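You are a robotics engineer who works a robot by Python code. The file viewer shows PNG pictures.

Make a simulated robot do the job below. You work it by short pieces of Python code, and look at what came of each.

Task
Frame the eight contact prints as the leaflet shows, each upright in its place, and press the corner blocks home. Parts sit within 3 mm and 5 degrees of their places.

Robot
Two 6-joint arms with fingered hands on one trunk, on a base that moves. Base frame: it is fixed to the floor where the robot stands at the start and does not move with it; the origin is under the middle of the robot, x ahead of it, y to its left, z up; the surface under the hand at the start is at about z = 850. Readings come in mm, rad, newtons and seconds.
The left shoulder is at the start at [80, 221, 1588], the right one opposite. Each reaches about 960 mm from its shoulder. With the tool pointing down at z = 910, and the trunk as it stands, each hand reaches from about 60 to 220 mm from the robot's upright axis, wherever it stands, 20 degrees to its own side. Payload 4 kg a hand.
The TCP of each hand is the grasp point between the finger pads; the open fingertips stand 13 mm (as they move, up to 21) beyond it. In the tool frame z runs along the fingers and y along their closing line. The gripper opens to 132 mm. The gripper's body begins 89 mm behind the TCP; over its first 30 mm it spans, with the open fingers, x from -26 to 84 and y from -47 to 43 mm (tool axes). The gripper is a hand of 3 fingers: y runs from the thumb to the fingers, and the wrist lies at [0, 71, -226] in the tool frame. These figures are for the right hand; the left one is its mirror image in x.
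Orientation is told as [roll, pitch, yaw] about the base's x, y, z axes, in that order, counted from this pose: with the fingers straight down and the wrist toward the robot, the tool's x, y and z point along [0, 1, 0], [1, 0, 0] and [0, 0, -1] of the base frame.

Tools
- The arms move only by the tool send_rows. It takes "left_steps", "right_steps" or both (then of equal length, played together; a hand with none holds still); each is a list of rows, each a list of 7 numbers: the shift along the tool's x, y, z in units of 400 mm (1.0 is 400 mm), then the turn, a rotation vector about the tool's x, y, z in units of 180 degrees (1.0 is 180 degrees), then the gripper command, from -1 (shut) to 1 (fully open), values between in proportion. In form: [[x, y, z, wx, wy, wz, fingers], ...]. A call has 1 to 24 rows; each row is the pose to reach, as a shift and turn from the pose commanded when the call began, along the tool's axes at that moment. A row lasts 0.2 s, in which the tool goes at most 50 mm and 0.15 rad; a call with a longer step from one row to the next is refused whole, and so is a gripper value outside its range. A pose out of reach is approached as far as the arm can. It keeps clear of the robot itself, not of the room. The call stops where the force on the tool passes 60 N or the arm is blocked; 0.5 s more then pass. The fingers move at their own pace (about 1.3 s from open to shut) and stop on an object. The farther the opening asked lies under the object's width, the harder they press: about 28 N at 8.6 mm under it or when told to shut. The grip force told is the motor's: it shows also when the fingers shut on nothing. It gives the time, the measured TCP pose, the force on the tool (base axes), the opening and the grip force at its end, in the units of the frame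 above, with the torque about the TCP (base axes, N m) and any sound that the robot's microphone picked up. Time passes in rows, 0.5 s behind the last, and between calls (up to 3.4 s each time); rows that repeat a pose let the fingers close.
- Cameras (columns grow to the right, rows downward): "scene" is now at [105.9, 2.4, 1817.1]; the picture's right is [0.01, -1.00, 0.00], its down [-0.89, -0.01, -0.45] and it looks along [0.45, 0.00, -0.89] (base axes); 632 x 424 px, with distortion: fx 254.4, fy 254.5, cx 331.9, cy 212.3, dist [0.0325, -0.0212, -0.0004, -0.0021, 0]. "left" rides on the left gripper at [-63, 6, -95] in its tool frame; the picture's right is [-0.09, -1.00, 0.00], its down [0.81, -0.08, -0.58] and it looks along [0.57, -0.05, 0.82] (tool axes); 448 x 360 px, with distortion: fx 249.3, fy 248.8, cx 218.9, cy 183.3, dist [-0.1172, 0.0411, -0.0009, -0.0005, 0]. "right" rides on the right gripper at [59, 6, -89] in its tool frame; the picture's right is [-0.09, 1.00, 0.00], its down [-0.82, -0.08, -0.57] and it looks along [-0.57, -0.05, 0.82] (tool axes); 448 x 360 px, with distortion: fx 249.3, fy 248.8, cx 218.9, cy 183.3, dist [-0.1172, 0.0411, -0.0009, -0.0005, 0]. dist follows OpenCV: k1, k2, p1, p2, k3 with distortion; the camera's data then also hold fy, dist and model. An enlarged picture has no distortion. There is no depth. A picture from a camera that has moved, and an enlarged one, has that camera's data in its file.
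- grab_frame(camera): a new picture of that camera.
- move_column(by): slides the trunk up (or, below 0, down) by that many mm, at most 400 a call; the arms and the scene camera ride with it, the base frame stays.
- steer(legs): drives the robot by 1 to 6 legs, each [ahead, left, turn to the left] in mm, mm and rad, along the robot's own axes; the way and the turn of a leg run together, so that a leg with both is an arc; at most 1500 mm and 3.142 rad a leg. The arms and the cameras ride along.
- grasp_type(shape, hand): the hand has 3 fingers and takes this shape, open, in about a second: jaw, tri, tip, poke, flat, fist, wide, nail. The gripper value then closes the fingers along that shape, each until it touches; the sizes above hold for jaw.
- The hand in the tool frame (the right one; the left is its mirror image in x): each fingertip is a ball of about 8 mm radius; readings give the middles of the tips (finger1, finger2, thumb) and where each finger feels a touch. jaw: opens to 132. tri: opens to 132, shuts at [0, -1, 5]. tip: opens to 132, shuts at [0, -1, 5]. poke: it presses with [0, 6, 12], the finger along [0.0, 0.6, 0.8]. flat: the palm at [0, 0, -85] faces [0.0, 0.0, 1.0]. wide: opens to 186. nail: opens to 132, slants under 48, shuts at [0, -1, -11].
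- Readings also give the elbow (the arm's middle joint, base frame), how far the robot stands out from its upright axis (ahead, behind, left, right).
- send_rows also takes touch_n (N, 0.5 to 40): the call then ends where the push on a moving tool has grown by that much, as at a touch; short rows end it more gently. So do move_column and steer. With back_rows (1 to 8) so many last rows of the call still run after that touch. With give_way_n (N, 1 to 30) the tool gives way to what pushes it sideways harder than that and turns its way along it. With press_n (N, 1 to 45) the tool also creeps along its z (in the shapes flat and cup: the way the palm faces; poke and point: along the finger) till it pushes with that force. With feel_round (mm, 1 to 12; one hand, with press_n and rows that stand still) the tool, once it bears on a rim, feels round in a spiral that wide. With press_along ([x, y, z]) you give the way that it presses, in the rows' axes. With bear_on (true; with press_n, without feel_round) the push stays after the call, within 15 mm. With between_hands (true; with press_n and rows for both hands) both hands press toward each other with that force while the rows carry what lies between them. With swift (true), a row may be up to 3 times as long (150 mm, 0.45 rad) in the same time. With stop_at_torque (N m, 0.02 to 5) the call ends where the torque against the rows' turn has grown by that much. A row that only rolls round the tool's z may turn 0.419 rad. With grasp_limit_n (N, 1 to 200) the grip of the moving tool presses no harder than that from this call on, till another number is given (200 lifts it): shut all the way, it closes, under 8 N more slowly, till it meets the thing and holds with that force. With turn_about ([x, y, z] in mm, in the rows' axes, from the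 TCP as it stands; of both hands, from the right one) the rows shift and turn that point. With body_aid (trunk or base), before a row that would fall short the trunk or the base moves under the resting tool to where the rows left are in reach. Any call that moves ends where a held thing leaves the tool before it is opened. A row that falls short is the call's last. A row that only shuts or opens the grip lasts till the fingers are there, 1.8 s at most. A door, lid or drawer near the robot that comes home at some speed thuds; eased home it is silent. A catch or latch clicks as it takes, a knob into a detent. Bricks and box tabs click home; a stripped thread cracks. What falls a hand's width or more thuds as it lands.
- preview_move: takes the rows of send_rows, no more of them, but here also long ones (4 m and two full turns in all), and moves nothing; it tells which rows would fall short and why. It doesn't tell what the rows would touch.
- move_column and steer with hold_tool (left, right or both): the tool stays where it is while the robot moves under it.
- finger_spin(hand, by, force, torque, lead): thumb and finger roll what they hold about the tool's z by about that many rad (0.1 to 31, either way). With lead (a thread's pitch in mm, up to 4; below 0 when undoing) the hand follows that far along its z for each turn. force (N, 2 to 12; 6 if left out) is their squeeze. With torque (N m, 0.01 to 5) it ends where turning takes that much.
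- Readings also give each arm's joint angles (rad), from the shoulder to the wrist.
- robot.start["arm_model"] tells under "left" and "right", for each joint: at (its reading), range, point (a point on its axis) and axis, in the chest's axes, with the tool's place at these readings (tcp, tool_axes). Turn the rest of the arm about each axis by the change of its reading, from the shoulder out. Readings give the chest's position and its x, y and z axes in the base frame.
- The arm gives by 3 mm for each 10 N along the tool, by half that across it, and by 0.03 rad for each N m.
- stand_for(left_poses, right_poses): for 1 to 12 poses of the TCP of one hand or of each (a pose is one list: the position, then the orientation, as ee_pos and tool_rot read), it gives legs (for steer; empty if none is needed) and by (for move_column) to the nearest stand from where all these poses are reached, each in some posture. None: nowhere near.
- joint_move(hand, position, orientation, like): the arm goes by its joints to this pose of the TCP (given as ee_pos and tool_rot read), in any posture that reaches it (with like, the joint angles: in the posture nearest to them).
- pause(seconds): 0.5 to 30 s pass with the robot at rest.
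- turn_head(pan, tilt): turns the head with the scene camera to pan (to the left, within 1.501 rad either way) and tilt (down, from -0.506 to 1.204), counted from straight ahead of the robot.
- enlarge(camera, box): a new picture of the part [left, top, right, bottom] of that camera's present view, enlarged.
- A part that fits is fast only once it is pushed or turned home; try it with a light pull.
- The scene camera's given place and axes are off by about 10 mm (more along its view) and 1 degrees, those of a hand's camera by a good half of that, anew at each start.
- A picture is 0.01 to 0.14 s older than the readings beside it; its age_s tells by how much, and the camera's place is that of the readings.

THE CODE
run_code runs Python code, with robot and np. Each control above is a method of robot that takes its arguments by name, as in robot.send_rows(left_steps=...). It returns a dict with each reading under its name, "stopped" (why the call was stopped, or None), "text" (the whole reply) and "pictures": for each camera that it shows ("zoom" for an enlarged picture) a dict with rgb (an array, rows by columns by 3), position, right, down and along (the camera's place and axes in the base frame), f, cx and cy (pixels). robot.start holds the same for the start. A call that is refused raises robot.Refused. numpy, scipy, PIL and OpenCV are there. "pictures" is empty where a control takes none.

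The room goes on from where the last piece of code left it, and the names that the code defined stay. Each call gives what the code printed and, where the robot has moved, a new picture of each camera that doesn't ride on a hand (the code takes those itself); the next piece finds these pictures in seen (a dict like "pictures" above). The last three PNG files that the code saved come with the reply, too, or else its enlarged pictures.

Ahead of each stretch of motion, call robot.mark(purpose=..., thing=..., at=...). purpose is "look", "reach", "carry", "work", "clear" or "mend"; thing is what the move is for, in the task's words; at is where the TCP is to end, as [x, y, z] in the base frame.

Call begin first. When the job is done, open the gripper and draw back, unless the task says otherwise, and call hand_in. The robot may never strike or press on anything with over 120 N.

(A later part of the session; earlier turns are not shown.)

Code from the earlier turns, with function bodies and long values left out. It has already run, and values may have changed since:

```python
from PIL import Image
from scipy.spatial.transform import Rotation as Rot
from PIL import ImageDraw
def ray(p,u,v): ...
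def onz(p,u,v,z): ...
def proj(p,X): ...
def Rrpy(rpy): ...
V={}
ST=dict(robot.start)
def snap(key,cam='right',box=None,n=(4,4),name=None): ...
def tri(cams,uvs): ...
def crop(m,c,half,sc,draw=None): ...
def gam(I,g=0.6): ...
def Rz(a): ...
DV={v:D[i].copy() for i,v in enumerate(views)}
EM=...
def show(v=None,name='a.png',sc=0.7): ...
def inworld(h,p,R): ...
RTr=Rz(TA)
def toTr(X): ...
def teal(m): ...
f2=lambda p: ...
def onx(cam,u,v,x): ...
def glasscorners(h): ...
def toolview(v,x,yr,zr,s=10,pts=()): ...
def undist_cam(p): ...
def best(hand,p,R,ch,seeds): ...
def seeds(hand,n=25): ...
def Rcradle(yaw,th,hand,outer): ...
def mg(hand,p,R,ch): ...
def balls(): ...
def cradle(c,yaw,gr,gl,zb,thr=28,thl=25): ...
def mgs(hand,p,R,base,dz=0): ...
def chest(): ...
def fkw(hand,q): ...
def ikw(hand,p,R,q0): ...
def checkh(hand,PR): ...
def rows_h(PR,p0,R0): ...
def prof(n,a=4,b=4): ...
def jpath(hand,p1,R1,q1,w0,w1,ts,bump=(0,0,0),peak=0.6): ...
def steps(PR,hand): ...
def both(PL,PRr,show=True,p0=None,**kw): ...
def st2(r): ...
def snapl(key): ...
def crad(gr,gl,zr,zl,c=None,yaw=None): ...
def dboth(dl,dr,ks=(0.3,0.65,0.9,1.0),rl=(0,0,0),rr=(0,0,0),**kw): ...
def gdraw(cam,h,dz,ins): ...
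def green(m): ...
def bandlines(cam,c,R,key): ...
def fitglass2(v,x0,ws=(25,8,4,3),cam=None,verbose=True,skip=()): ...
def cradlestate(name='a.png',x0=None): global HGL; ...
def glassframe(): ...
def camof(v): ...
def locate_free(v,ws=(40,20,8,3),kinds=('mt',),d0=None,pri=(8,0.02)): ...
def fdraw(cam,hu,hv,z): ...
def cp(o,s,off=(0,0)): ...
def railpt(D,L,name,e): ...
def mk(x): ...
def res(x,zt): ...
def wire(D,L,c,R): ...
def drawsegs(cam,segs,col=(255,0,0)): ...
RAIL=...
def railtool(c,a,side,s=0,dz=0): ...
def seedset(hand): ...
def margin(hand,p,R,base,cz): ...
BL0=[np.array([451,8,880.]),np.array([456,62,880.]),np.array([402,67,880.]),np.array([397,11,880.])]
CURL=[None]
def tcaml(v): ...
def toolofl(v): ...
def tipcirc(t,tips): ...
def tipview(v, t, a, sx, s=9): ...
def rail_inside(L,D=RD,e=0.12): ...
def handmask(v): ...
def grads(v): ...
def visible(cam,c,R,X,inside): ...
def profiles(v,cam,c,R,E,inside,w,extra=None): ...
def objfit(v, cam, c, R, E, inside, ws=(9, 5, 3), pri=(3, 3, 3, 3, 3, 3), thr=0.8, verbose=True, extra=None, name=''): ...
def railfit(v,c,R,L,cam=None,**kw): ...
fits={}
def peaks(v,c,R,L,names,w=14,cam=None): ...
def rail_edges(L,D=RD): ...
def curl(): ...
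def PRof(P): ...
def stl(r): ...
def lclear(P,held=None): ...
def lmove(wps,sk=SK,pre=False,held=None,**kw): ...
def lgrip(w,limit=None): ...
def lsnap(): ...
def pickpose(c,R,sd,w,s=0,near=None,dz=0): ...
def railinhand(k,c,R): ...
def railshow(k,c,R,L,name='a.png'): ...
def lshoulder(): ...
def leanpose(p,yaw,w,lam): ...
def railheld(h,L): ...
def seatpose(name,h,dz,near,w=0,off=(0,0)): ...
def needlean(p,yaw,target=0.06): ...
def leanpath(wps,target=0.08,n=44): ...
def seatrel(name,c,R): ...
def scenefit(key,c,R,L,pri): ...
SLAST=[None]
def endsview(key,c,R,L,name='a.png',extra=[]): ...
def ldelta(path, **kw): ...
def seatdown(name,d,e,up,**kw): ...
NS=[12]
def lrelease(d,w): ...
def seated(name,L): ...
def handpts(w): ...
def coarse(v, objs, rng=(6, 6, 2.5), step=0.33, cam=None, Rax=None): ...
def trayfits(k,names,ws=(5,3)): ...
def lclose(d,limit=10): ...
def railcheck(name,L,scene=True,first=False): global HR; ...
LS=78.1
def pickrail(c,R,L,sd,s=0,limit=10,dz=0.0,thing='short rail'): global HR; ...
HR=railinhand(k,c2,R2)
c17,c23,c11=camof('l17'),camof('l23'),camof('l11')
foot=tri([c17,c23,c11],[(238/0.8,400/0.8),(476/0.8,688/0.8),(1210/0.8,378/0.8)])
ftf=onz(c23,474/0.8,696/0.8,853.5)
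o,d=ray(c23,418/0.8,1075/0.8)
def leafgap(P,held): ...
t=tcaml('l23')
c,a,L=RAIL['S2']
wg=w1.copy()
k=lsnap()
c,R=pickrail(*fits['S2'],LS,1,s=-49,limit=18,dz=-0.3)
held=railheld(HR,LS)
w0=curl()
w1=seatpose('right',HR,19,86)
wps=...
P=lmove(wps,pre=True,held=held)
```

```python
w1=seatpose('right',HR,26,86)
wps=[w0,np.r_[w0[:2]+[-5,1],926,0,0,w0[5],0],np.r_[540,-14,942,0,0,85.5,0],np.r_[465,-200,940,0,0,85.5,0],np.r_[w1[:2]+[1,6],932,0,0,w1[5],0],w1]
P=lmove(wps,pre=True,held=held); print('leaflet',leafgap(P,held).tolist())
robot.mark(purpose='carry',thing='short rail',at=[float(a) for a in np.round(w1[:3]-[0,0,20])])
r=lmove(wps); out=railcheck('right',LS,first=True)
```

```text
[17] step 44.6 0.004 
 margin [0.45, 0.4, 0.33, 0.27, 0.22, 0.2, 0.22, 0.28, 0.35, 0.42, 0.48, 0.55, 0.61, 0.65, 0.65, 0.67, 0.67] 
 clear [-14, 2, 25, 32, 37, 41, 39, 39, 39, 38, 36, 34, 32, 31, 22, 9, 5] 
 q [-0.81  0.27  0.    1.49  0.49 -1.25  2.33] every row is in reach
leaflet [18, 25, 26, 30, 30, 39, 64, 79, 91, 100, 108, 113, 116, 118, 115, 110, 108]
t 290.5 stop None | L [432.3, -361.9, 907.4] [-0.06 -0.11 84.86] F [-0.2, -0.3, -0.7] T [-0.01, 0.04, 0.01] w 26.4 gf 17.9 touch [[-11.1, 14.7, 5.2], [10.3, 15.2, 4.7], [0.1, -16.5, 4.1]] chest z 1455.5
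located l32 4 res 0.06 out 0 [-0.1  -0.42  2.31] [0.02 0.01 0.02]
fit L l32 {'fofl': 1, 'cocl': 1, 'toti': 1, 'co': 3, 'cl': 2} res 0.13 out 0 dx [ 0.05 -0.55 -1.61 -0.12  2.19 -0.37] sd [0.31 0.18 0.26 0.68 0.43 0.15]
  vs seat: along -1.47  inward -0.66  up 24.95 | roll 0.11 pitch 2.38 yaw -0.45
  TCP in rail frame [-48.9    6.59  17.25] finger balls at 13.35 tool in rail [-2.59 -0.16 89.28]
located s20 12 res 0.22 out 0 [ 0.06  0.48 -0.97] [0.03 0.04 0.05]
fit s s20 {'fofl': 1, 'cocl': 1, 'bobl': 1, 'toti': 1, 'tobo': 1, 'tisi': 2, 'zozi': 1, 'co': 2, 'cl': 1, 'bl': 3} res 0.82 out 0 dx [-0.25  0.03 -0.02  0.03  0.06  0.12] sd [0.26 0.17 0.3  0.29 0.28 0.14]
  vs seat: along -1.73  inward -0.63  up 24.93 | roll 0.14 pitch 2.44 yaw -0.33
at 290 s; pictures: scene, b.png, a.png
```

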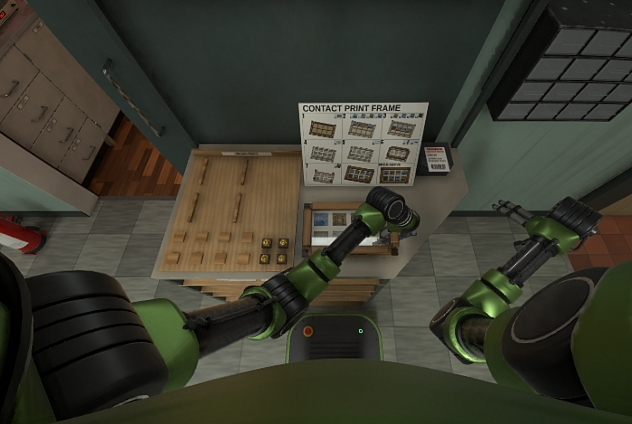

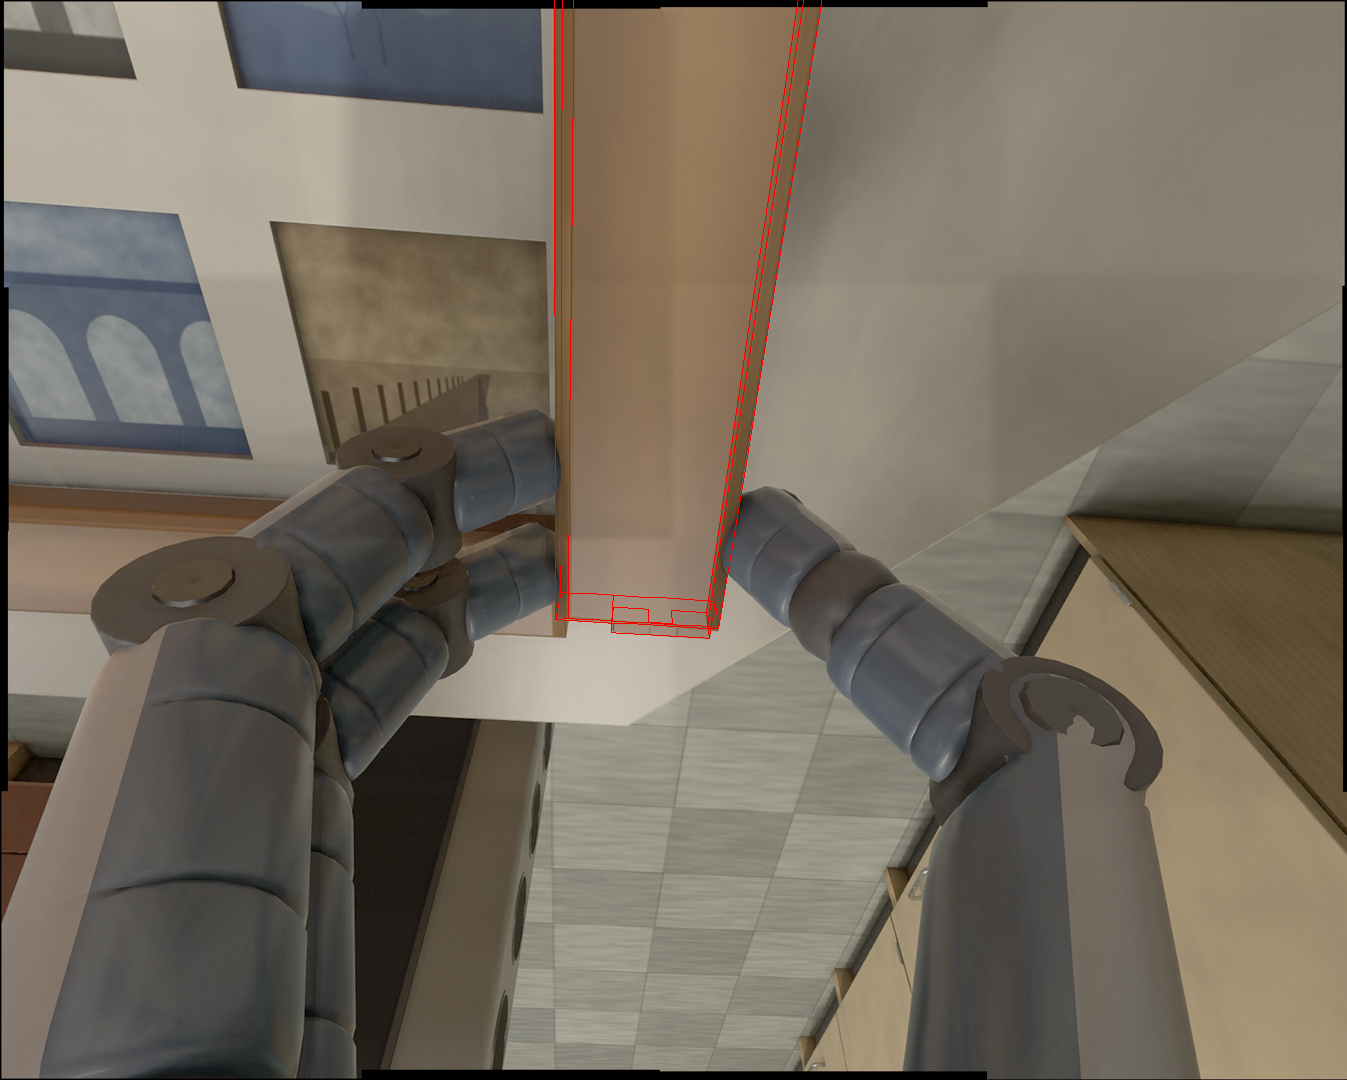

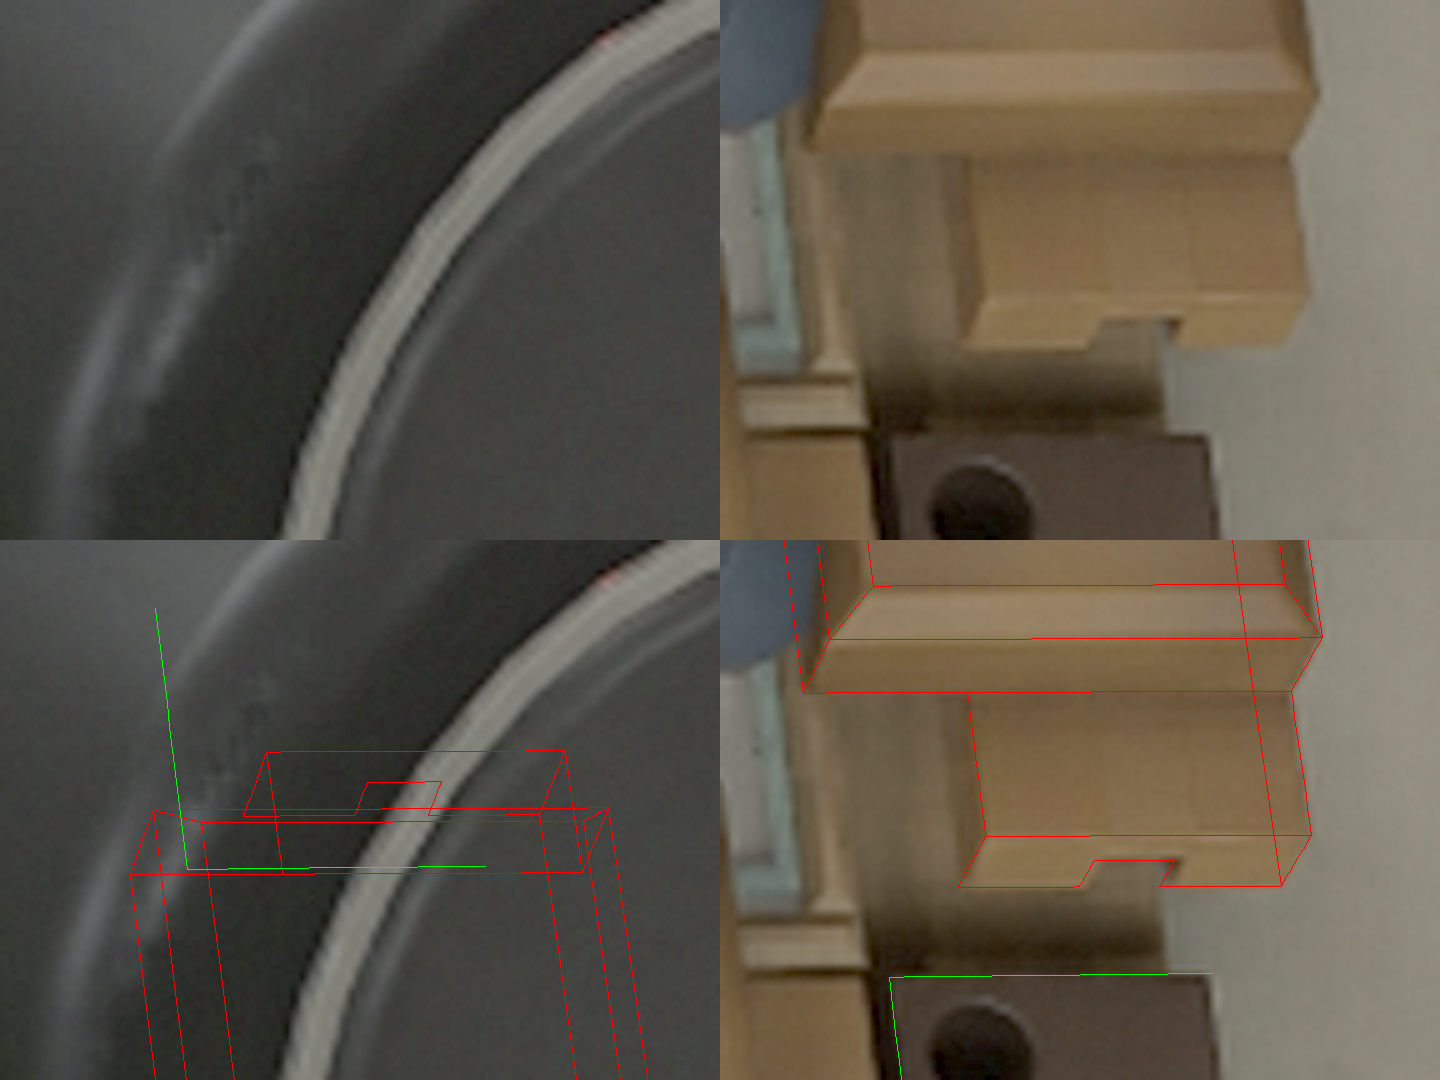

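```python
c,R=inworld(HR,*toolofl(CURL[0])); seatrel('right',c,R)
print(curl())
for dz in (25,12,5.8): print(seatpose('right',HR,dz,86,off=(0,-0.2)))
print(ST['text'][:1500])
```

```text
  vs seat: along -1.47  inward -0.66  up 24.95 | roll 0.11 pitch 2.38 yaw -0.45
[ 433.09 -361.03  907.63   -0.2    -0.24   84.95    0.  ]
[ 433.76 -360.96  905.65   -2.59   -0.16   85.41    0.  ]
[ 433.76 -360.96  892.65   -2.59   -0.16   85.41    0.  ]
[ 433.76 -360.96  886.45   -2.59   -0.16   85.41    0.  ]
time: 290.5
left_ee_pos: [432.3, -361.9, 907.4]
left_tool_rot: [-0.001, -0.002, 1.481]
left_contact_force: [-0.2, -0.3, -0.7]
left_wrist_torque: [-0.01, 0.04, 0.01]
left_gripper_width: 26.4
left_grip_force: 17.9
left_shape: jaw
left_fingertips: [[-11.7, 21.0, 4.9], [11.5, 19.7, 4.3], [-0.4, -21.9, 3.6]]
left_touch: [[-11.1, 14.7, 5.2], [10.3, 15.2, 4.7], [0.1, -16.5, 4.1]]
left_joint angles: [-0.815, 0.265, 0.0, 1.503, 0.487, -1.262, 2.34]
left_elbow: [220.2, -27.1, 1105.3]
right_ee_pos: [423.5, -714.8, 959.6]
right_tool_rot: [-0.335, -0.528, 0.626]
right_contact_force: [0.1, -0.3, -1.1]
right_wrist_torque: [0.0, 0.0, 0.0]
right_gripper_width: 131.1
right_grip_force: 0.1
right_shape: jaw
right_fingertips: [[11.6, 73.6, 5.3], [-11.8, 74.2, 5.7], [-0.1, -75.5, 4.2]]
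right_joint angles: [0.857, 0.08, 0.0, 1.885, -0.199, -1.703, -1.412]
right_elbow: [144.8, -415.4, 1085.4]
left joints allow a turn about the tool's z of: [1.396, -0.524]
trunk travel left (down, up): [-709.0, 131.0]
robot x, y, heading: [41.4, -133.7, -0.073]
stands out: [497.0, 290.0, 320.0, 606.0]
chest position: [40.4, -136.5, 1455.5]
chest axes: [[0.9974, -0.0718, -0.0017], [0.0718, 0.9974, 0.0015], [0.0016, -0.0017, 1.0]]
head pan, tilt: [0.007, 1.098]
at 290 s; pictures: none, as the robot has not moved
```

```python
a=seatpose('right',HR,20,86,off=(0,-0.25)); b=seatpose('right',HR,11.5,86,off=(0,-0.25))
robot.mark(purpose='carry',thing='right rail',at=[float(x) for x in b[:3]])
c0=np.array(curl()); p0,R0=toolofl(CURL[0])
Rb=Rrpy(np.radians(b[3:6])); rv=np.degrees(Rot.from_matrix(Rb@R0.T).as_rotvec()); dp=np.array(b[:3])-p0; print(dp,rv)
r=ldelta([(np.r_[dp[:2]*a_,dp[2]*b_],rv*a_) for a_,b_ in [(0.5,0.15),(1,0.4),(1,0.7),(1,0.92),(1,1)]])
res=railcheck('right',LS)
```

```text
[  0.66   0.02 -15.48] [-0.28 -2.37  0.45]
t 291.8 stop None | L [432.7, -362.5, 892.3] [-2.81  0.29 85.6 ] F [-0.1, -1.1, -0.1] T [0.0, 0.04, 0.02] w 26.4 gf 17.9 touch [[-12.0, 15.0, 4.6], [10.9, 15.9, 4.9], [0.2, -16.4, 4.1]] chest z 1455.5
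located l33 7 res 0.08 out 0 [-0.65 -0.74  1.14] [ 0.05 -0.01  0.01]
fit L l33 {'fofl': 1, 'cocl': 1, 'toti': 1, 'co': 2, 'cl': 2} res 0.36 out 1 dx [ 0.53 -0.06 -0.18 -0.18  0.03  0.01] sd [0.35 0.19 0.32 0.69 0.68 0.21]
  vs seat: along 0.53  inward -0.07  up 12.50 | roll -0.48 pitch -0.28 yaw 0.18
  TCP in rail frame [-49.44   6.6   17.43] finger balls at 13.53 tool in rail [-2.61 -0.34 89.27]
located s21 12 res 0.2 out 0 [-0.06  0.32 -0.98] [0.04 0.03 0.05]
fit s s21 {'fofl': 2, 'cocl': 2, 'bobl': 1, 'tobo': 1, 'tisi': 1, 'zozi': 1, 'co': 2, 'cl': 2, 'bl': 2} res 0.72 out 2 dx [-0.78 -0.61  0.02  0.05 -0.06 -0.31] sd [0.22 0.28 0.3  0.29 0.24 0.22]
  vs seat: along -0.25  inward -0.68  up 12.52 | roll -0.42 pitch -0.34 yaw -0.13
at 292 s; pictures: scene, b.png, a.png
```

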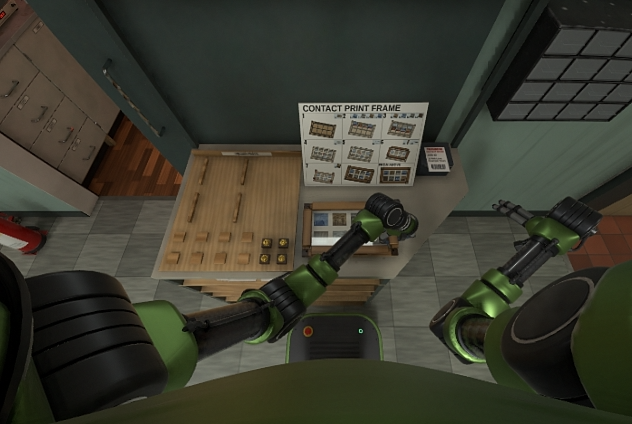

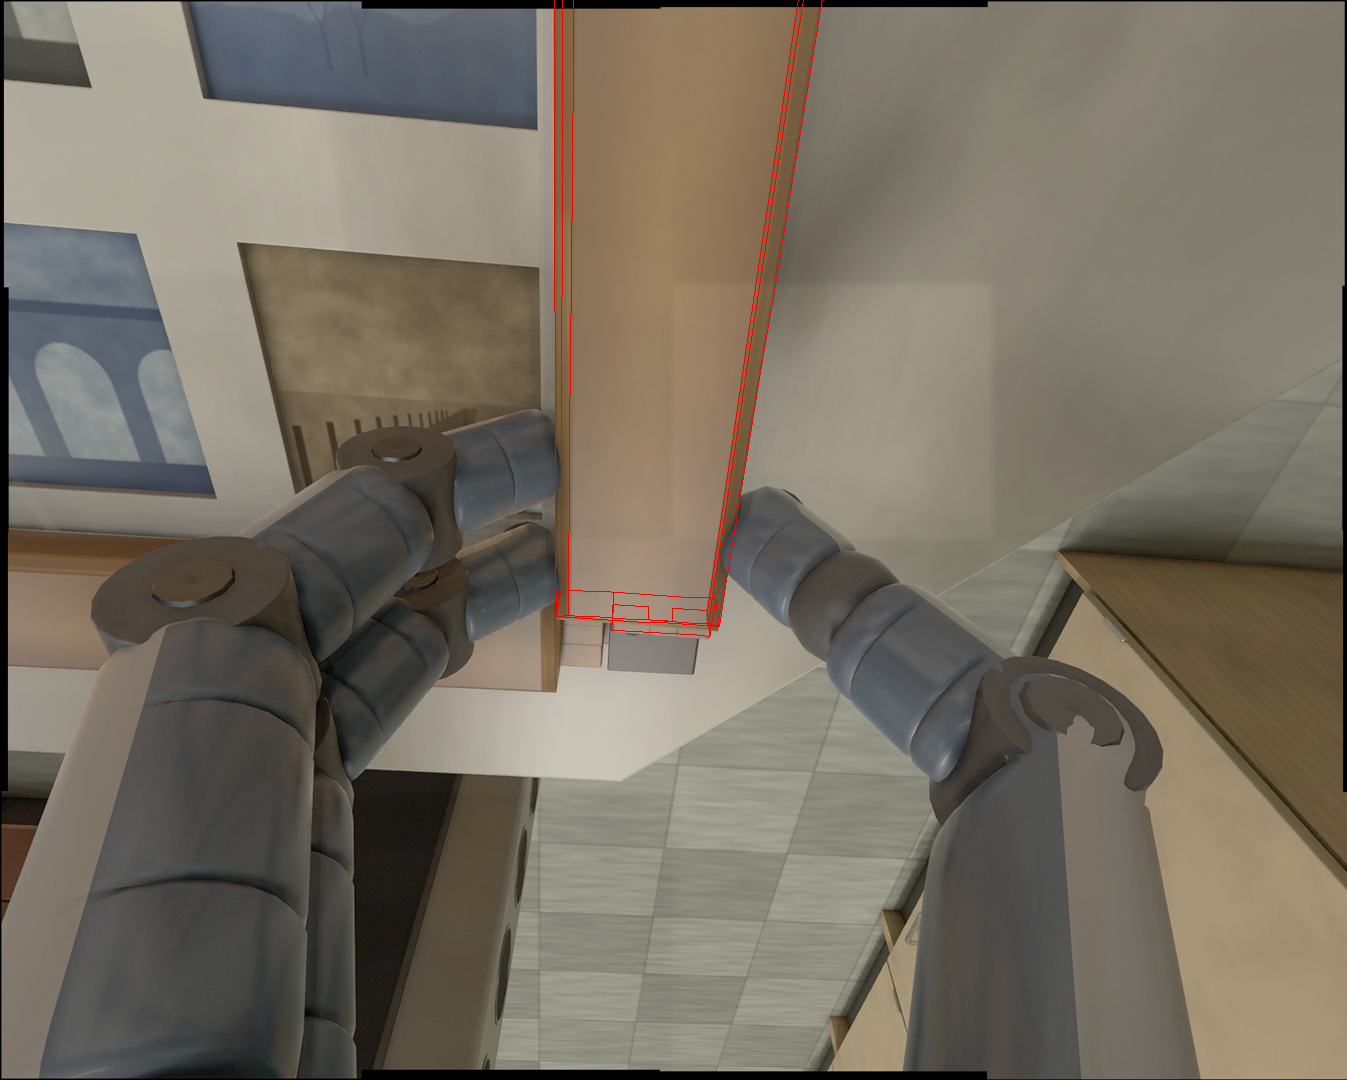

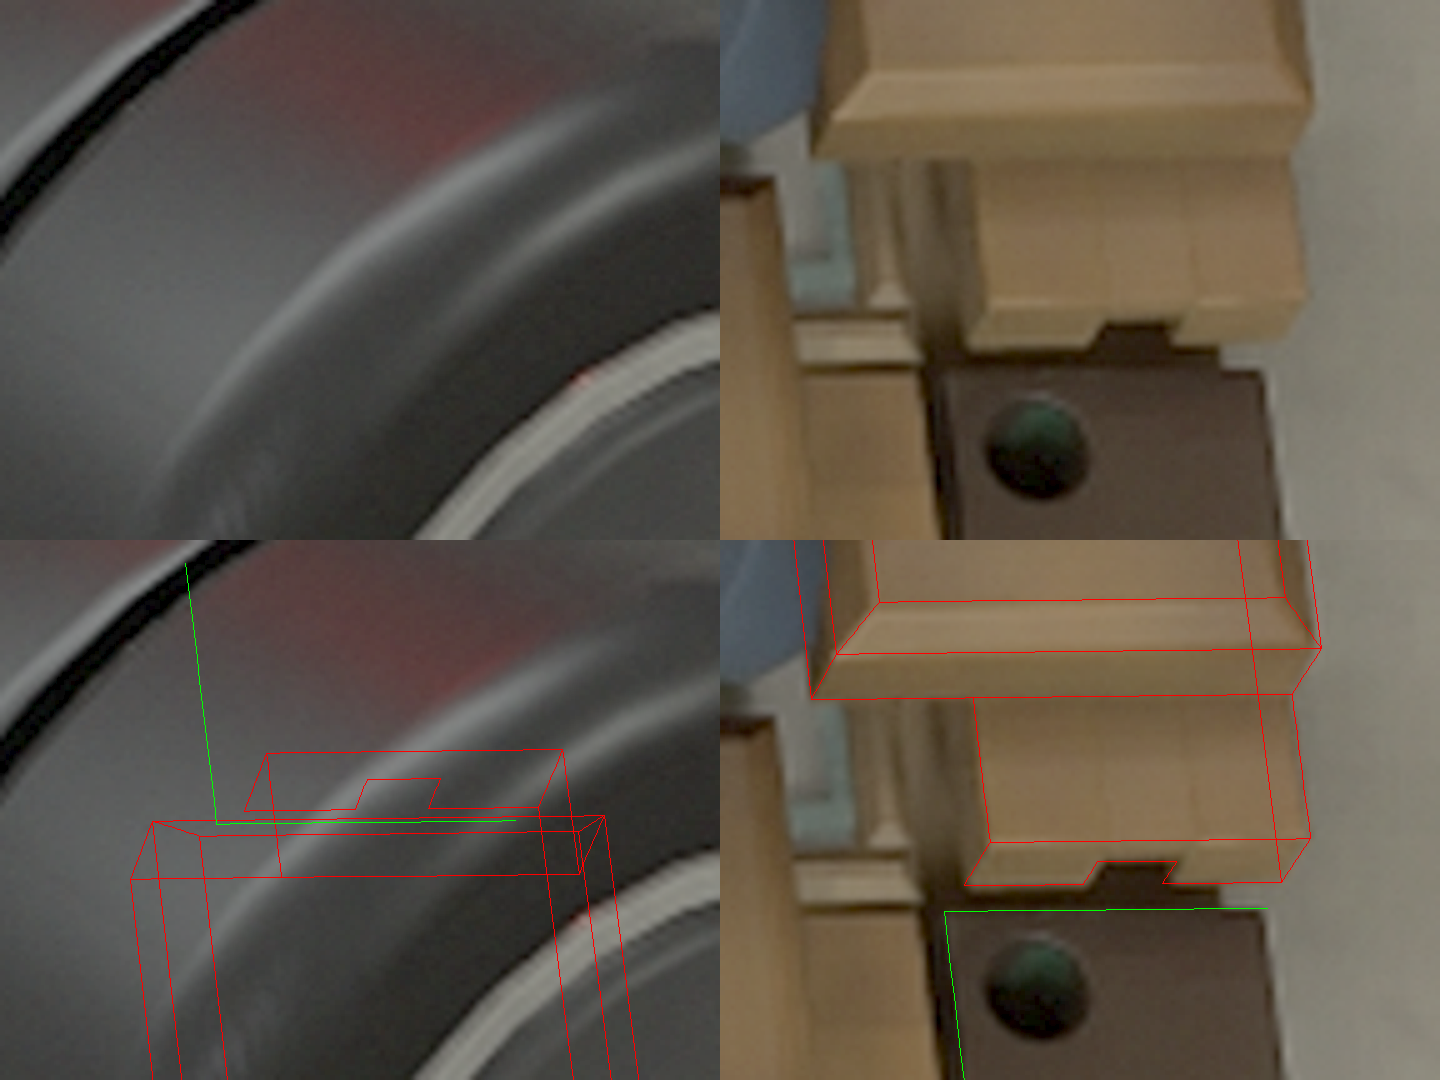

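```python
r=ldelta([([0,0,-z],[0,0,0]) for z in (1.5,3.2,4.9,6.1,6.7)],touch_n=4)
res=railcheck('right',LS)
```

```text
t 293.1 stop None | L [433.5, -361.9, 885.5] [-2.81  0.29 85.6 ] F [-1.7, -0.7, 0.9] T [0.06, 0.07, 0.03] w 26.5 gf 17.8 touch [[-12.0, 14.9, 4.9], [11.5, 15.8, 6.8], [-0.4, -16.5, 4.3]] chest z 1455.6
located l34 6 res 0.25 out 0 [ 1.09 -0.85  1.33] [ 0.04 -0.03  0.05]
fit L l34 {'fofl': 1, 'cocl': 1, 'toti': 1, 'co': 2, 'cl': 2} res 0.37 out 1 dx [ 0.17 -0.07 -0.28 -0.14  0.79  0.07] sd [0.35 0.19 0.32 0.69 0.69 0.22]
  vs seat: along 0.83  inward 0.10  up 5.62 | roll -0.60 pitch 0.61 yaw 0.26
  TCP in rail frame [-49.84   6.69  17.04] finger balls at 13.14 tool in rail [-3.4  -0.49 89.21]
located s22 8 res 0.16 out 0 [ 0.35 -0.38 -0.72] [0.09 0.06 0.01]
fit s s22 {'fofl': 2, 'cocl': 2, 'bobl': 1, 'tobo': 2, 'tisi': 1, 'co': 2, 'cl': 2, 'bl': 3} res 0.6 out 2 dx [-1.38 -0.29 -0.01  0.02 -0.   -0.14] sd [0.23 0.18 0.3  0.29 0.24 0.15]
  vs seat: along -0.55  inward -0.19  up 5.62 | roll -0.58 pitch 0.61 yaw 0.12
at 293 s; pictures: scene, b.png, a.png
```

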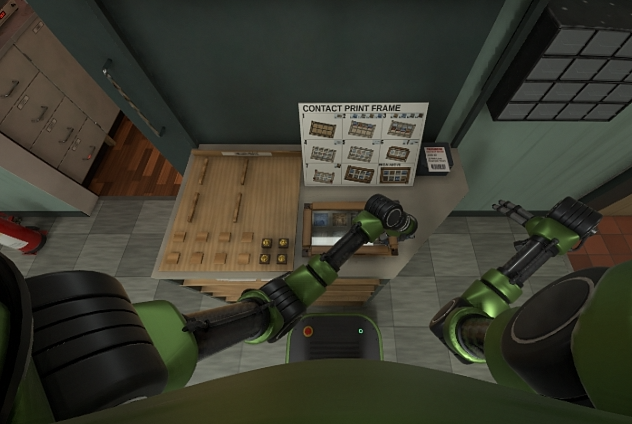

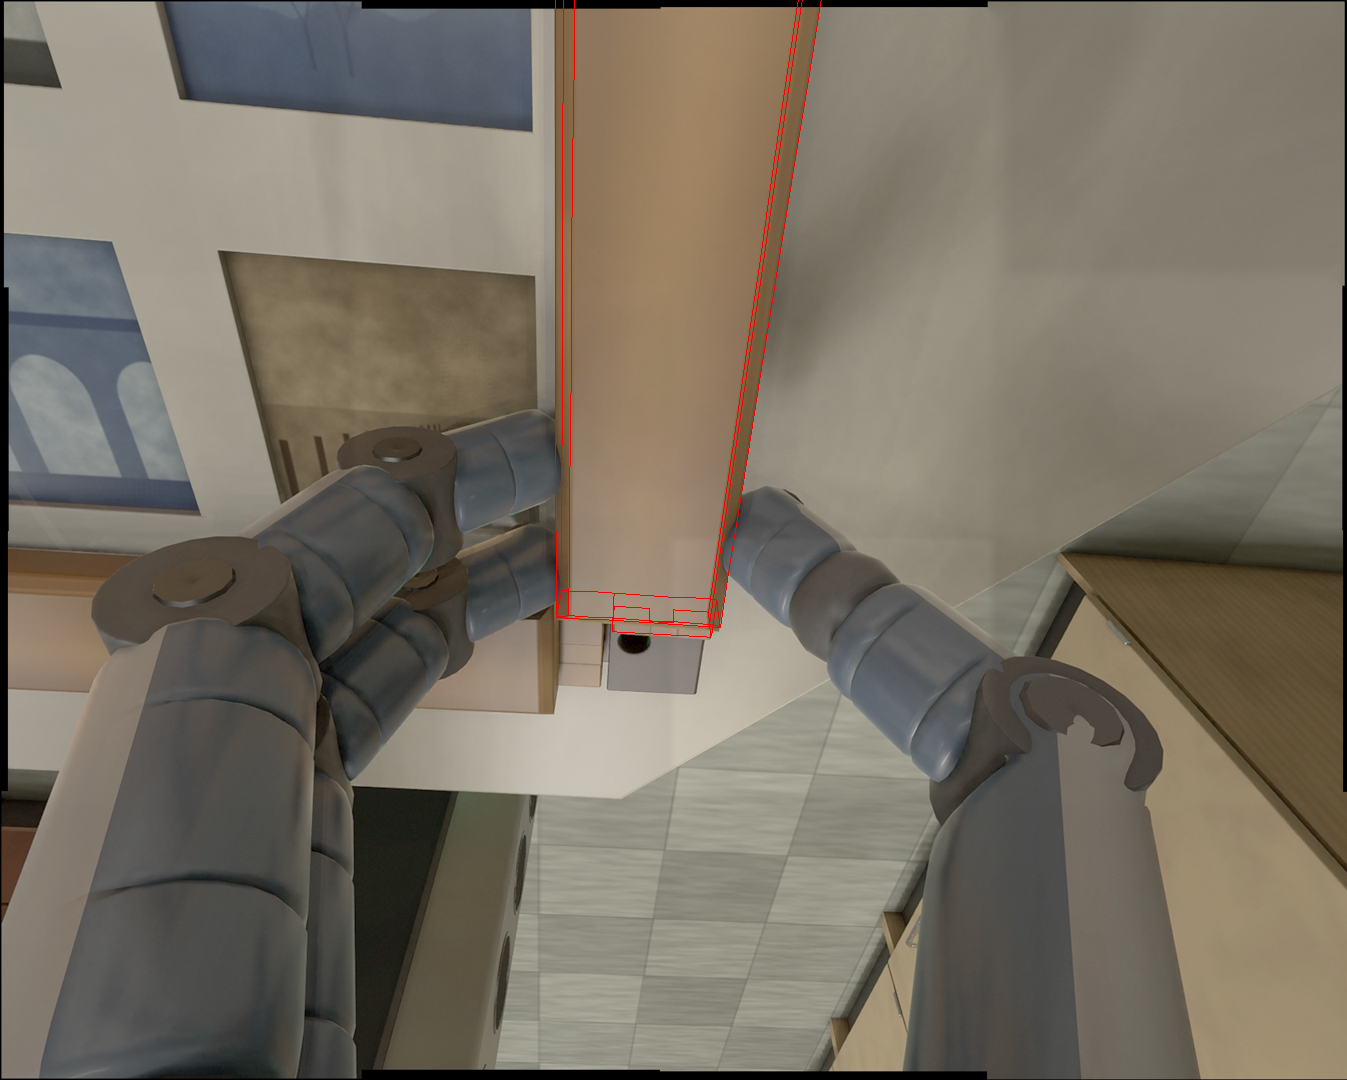

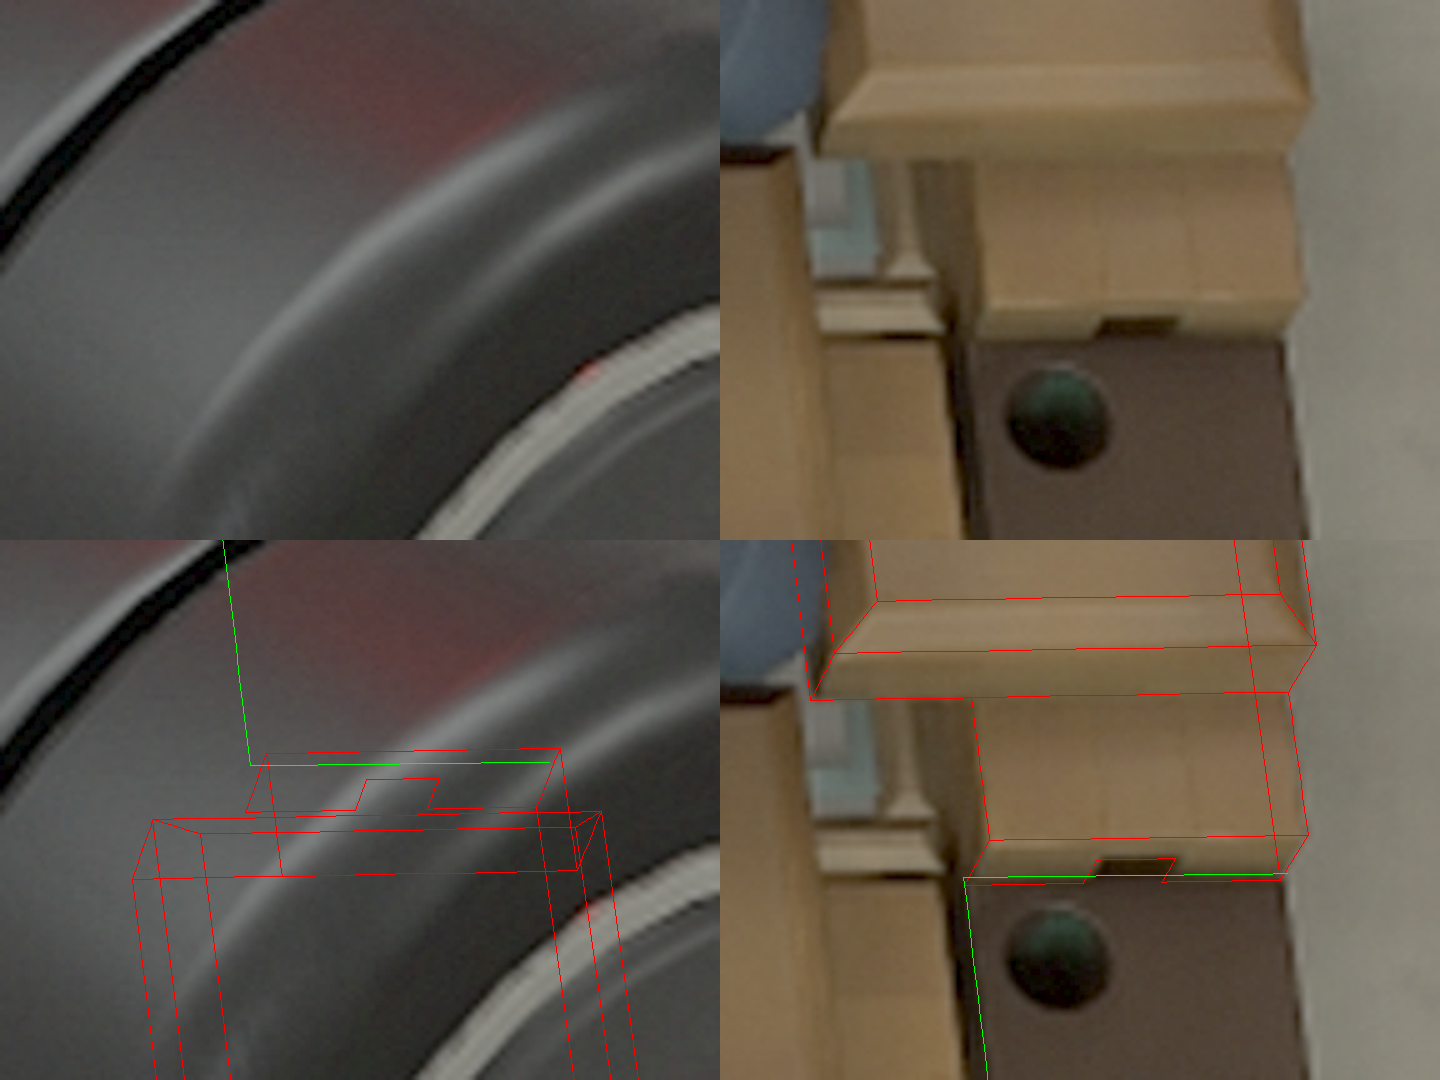

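```python
robot.mark(purpose='clear',thing='right rail',at=[433.5,-361.9,885.5])
lgrip(39)
seated('right',LS)
```

```text
t 294.3 stop None | L [433.8, -362.3, 885.6] [-2.81  0.17 85.6 ] F [0.9, -0.7, 1.9] T [0.09, 0.03, -0.02] w 38.3 gf 0.0 touch [None, [15.6, 27.2, 14.0], None] chest z 1455.5
located l35 6 res 0.11 out 0 [ 1.2  -1.    1.23] [ 0.03 -0.02  0.  ]
fit L l35 {'fofl': 1, 'cocl': 1, 'toti': 1, 'co': 4, 'cl': 3} res 0.06 out 1 dx [-0.12 -0.12  0.15  0.13 -0.08  0.46] sd [0.3  0.26 0.29 0.96 0.41 0.09]
  vs seat: along -0.12  inward -0.12  up 0.15 | roll 0.13 pitch -0.08 yaw 0.46
located s23 10 res 0.21 out 2 [ 0.06  0.03 -0.8 ] [0.06 0.05 0.04]
fit s s23 {'fofl': 2, 'cocl': 2, 'toti': 1, 'tobo': 2, 'tisi': 1, 'zozi': 1, 'co': 3, 'cl': 3, 'bl': 1} res 0.59 out 1 dx [-0.08  0.23 -0.29  0.26  0.4   0.15] sd [0.44 0.28 0.91 0.45 0.32 0.13]
  vs seat: along -0.20  inward 0.11  up -0.14 | roll 0.38 pitch 0.31 yaw 0.61
at 294 s; pictures: scene, a.png
```

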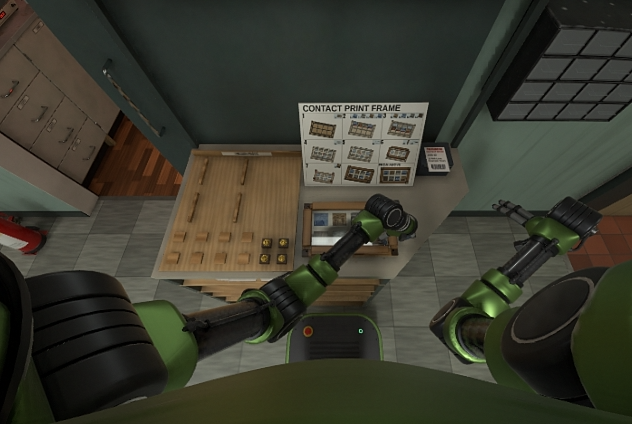

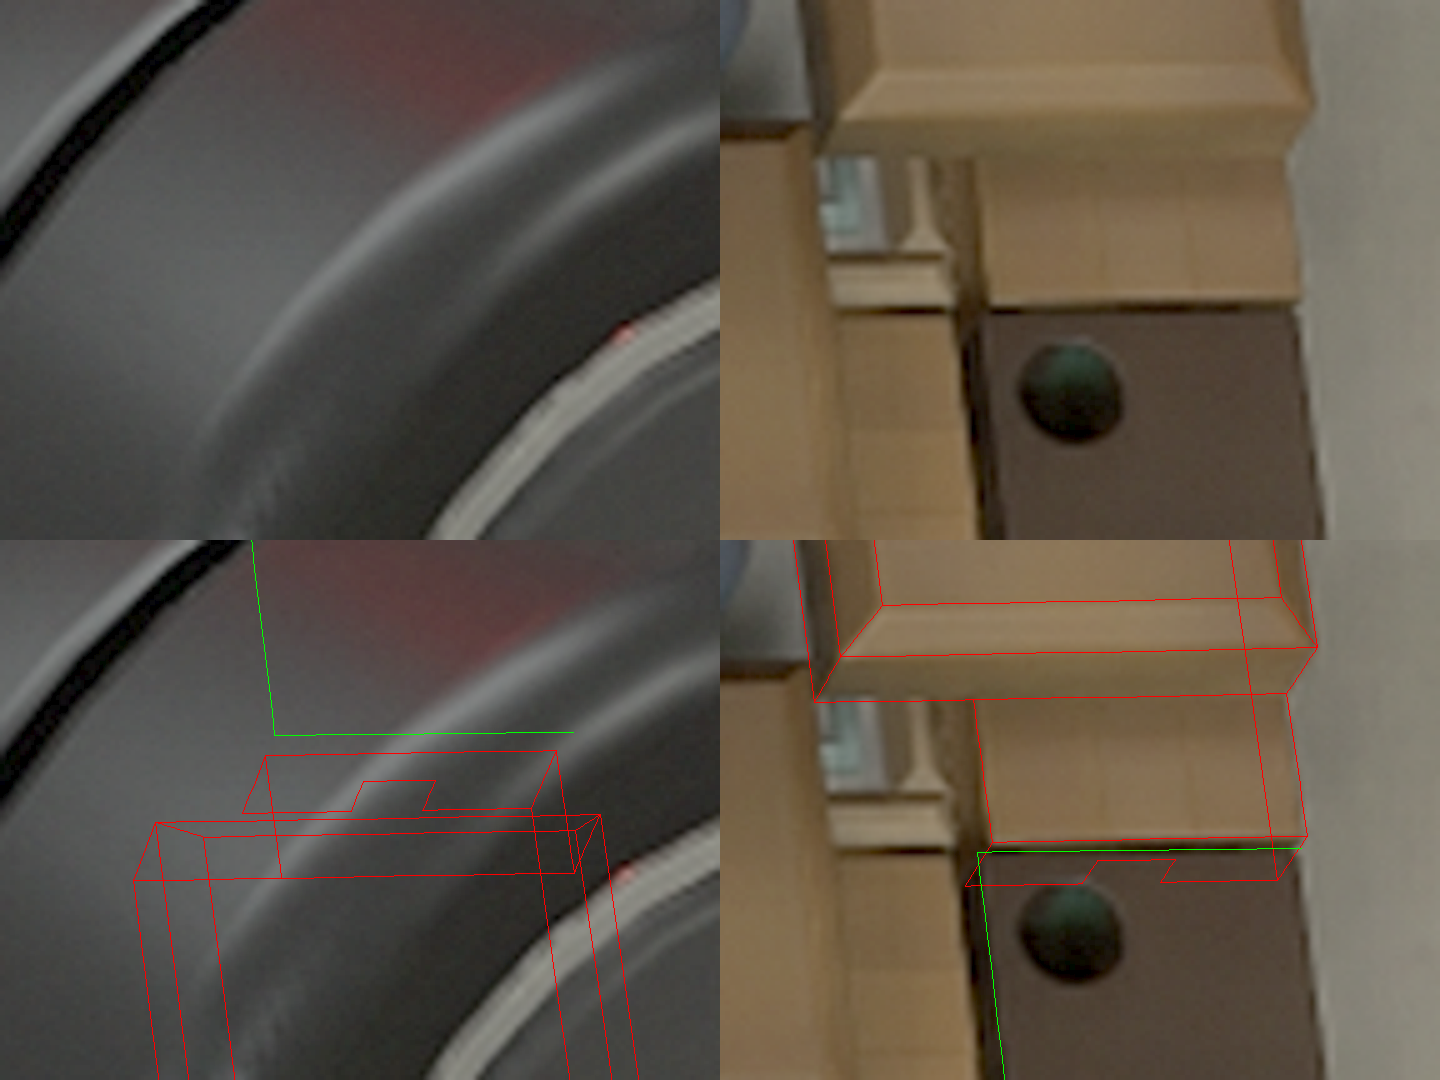

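```python
p=robot.grab_frame(camera='scene')['pictures']['scene']
uv=proj(p,[[370,100,860],[370,-400,860],[620,100,890],[620,-400,890]]); box=[uv[:,0].min(),uv[:,1].min(),uv[:,0].max(),uv[:,1].max()]; print(box)
snap('s24','scene',box=box,n=(2,2)); NS[0]=25
locate_free('s24',ws=(25,8,3,2),kinds=('mt','po'),d0=DV.get(SLAST[0]),pri=(2.5,0.01))
cam=camof('s24'); print(cam['f'],V['s24']['rgb'].shape)
c=proj(cam,[426,37,880])[0]; gam(crop(V['s24'],c,(170,150),3.6)).save('a.png') if 'gam' in globals() else None
for k in V:
    if k[0] in 'lr' and k[1:].isdigit():
        try:
            cm=camof(k); X=np.array(BL0); z=(X-cm['position'])@cm['along']; q=proj(cm,X); H_,W_=V[k]['rgb'].shape[:2]
            ok=(z>30)&(q[:,0]>0)&(q[:,0]<W_)&(q[:,1]>0)&(q[:,1]<H_)
            if ok.any(): print(k,ok.astype(int),np.round(np.linalg.norm(X-cm['position'],axis=1)),np.round(cm['position']),k in EM and len(EM[k]))
        except Exception as e: pass
```

```text
[np.float64(252.956238146054), np.float64(191.17802778709958), np.float64(404.8268246165645), np.float64(269.8804739120711)]
located s24 10 res 0.18 out 1 [-1.12 -1.11 -1.02] [ 0.17 -0.    0.  ]
2022.5112675325688 (734, 1232, 3)
r1 [1 0 0 0] [254. 255. 288. 287.] [ 590.   14. 1092.] 38
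r2 [0 1 1 1] [403. 368. 386. 421.] [ 572.  274. 1158.] 30
r7 [1 1 1 1] [247. 279. 315. 286.] [ 608. -134. 1008.] 20
r8 [1 1 1 1] [238. 271. 308. 278.] [ 606. -134.  993.] 18
r9 [1 1 1 1] [238. 271. 308. 278.] [ 605. -135.  992.] 17
r13 [1 0 0 1] [285. 324. 356. 319.] [ 602. -200. 1004.] 21
r14 [1 0 0 1] [280. 320. 351. 314.] [ 602. -200.  990.] 17
r15 [1 0 0 1] [279. 319. 351. 313.] [ 602. -200.  989.] 17
r16 [1 1 1 1] [200. 172. 207. 232.] [ 559.  122. 1004.] 13
r17 [1 1 1 1] [190. 159. 197. 223.] [559. 124. 984.] 13
r18 [1 1 1 1] [190. 159. 197. 224.] [559. 124. 984.] 9
r19 [1 1 1 1] [365. 415. 430. 381.] [ 513. -329. 1005.] 23
r20 [1 0 0 1] [360. 410. 426. 376.] [ 515. -328.  992.] 21
r21 [1 0 0 1] [359. 409. 425. 375.] [ 513. -327.  992.] 22
r28 [0 0 1 0] [256. 215. 244. 282.] [ 566.  201. 1001.] 10
r29 [0 0 1 0] [248. 206. 236. 275.] [567. 201. 984.] 11
r30 [0 0 1 0] [248. 206. 236. 275.] [567. 201. 984.] 7
r31 [0 0 0 1] [253. 297. 319. 277.] [ 533. -197. 1002.] 19
r40 [0 1 1 1] [175. 142. 160. 191.] [ 483.  129. 1003.] 6
r41 [0 1 1 0] [162. 126. 145. 179.] [483. 129. 983.] 6
r42 [0 1 1 0] [162. 126. 145. 179.] [483. 129. 983.] False
r43 [1 0 0 0] [181. 221. 216. 174.] [ 393. -107. 1008.] 21
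r46 [1 1 1 1] [380. 329. 326. 379.] [ 437.  367. 1003.] 4
r47 [0 1 1 0] [375. 324. 320. 374.] [438. 368. 983.] 4
r48 [0 1 1 0] [375. 324. 320. 374.] [438. 368. 983.] False
r56 [1 1 1 1] [177. 210. 210. 177.] [ 417.  -79. 1031.] False
r57 [1 1 1 1] [357. 407. 414. 363.] [ 447. -315. 1031.] 21
r58 [1 1 1 1] [344. 395. 402. 350.] [ 448. -316.  995.] 22
r59 [1 1 1 1] [341. 393. 400. 348.] [ 448. -315.  989.] 20
r60 [1 1 1 1] [341. 393. 400. 348.] [ 448. -315.  989.] False
r61 [0 1 1 0] [174. 171. 195. 198.] [ 506.   41. 1042.] False
l0 [1 1 1 1] [577. 537. 574. 613.] [ 842.  410. 1015.] False
l1 [1 1 1 1] [562. 522. 560. 599.] [840. 401. 984.] False
l2 [1 1 1 1] [562. 522. 560. 598.] [840. 400. 984.] False
l3 [1 1 1 1] [559. 520. 558. 596.] [840. 397. 983.] False
l4 [1 1 1 1] [557. 518. 556. 594.] [839. 394. 986.] False
l5 [1 1 1 1] [557. 518. 556. 594.] [839. 394. 986.] False
l6 [1 1 1 1] [571. 531. 568. 607.] [841. 409. 997.] False
r83 [1 0 0 0] [386. 437. 439. 387.] [ 408. -345. 1030.] 27
l10 [0 0 0 1] [182. 207. 243. 222.] [569. -65. 998.] 15
l11 [1 1 1 1] [352. 340. 389. 400.] [ 761.   83. 1029.] False
l12 [1 1 0 0] [337. 323. 374. 387.] [762.  91. 978.] False
l13 [1 1 0 0] [336. 323. 374. 386.] [762.  91. 977.] False
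l26 [1 1 1 1] [187. 214. 250. 227.] [571. -75. 998.] 8
l27 [1 1 1 1] [178. 206. 243. 220.] [572. -74. 982.] 11
l28 [1 1 1 1] [178. 206. 243. 220.] [572. -74. 981.] 11
l29 [1 1 1 1] [348. 353. 404. 399.] [ 775.  -26. 1002.] False
l30 [1 1 0 0] [332. 337. 389. 384.] [767. -27. 975.] 10
l31 [1 1 0 0] [331. 337. 388. 383.] [767. -27. 975.] 8
at 294 s; pictures: a.png
```

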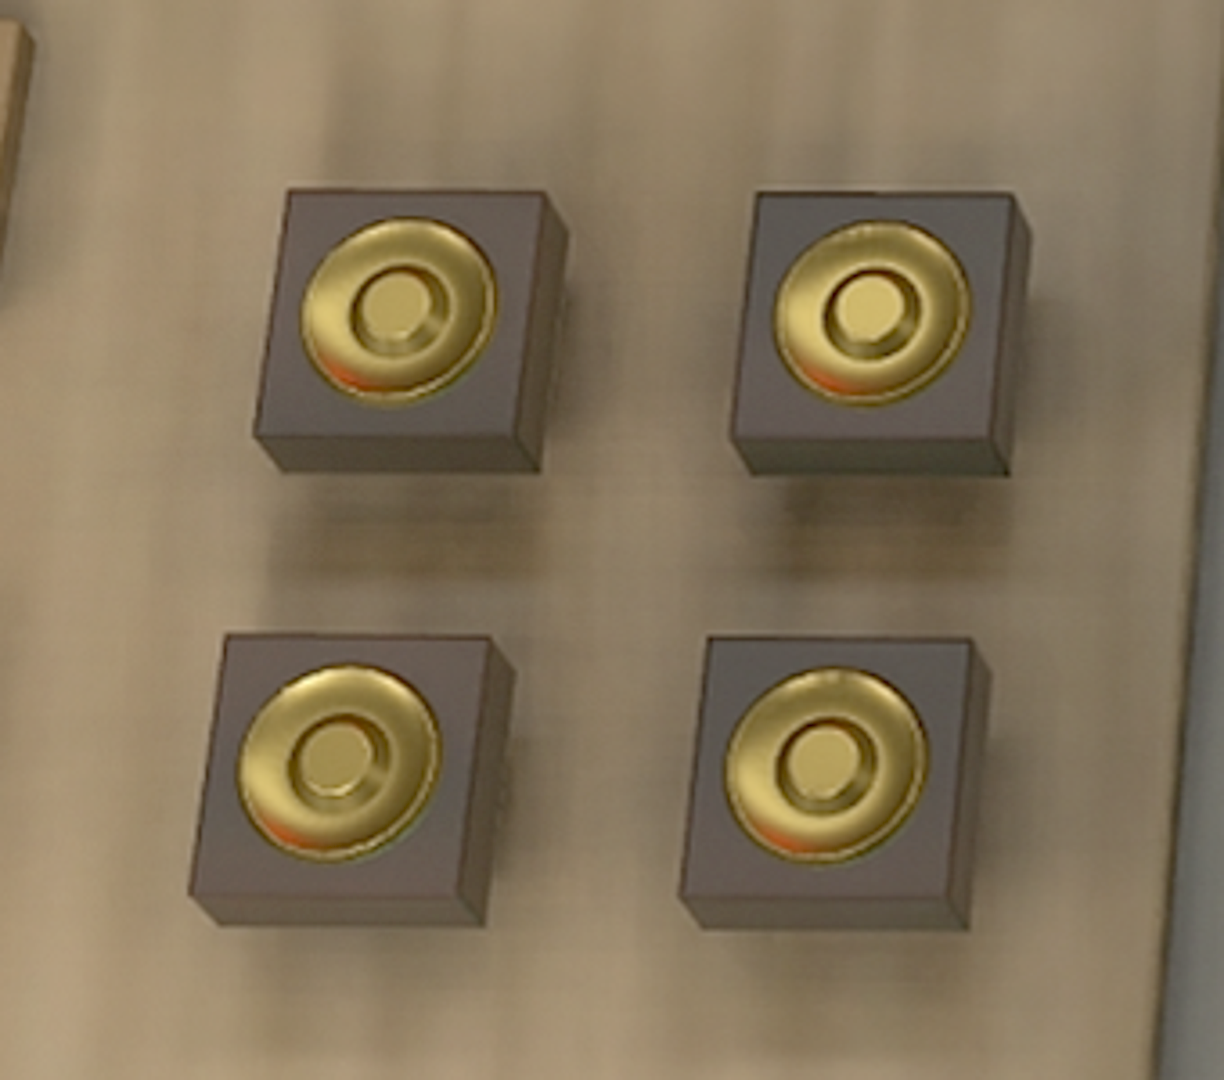

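```python
ims=[]
for k,half in [('l27',None),('r17',None),('r9',None),('l11',None),('r58',None),('r46',None)]:
    cm=camof(k); q=proj(cm,[[380,-10,860],[380,90,860],[475,-15,860],[475,85,860],[380,-10,895],[380,90,895],[475,-15,895],[475,85,895]])
    c=(q.min(0)+q.max(0))/2; h=(q.max(0)-q.min(0))/2; hh=max(h[0]/4*3,h[1]); half=(int(hh*4/3),int(hh)); sc=360/(2*half[1])
    I=gam(crop(V[k],c,half,sc*1.5)).resize((720,540)); ImageDraw.Draw(I).text((5,5),k+' %d'%half[1],fill=(255,255,0)); ims.append(I)
for n,ii in (('a.png',ims[:4]),('b.png',ims[4:])):
    W=Image.new('RGB',(1440,1080 if len(ii)>2 else 540))
    for i,I in enumerate(ii): W.paste(I,(720*(i%2),540*(i//2)))
    W.save(n)
```

```text
at 294 s; pictures: a.png, b.png
```

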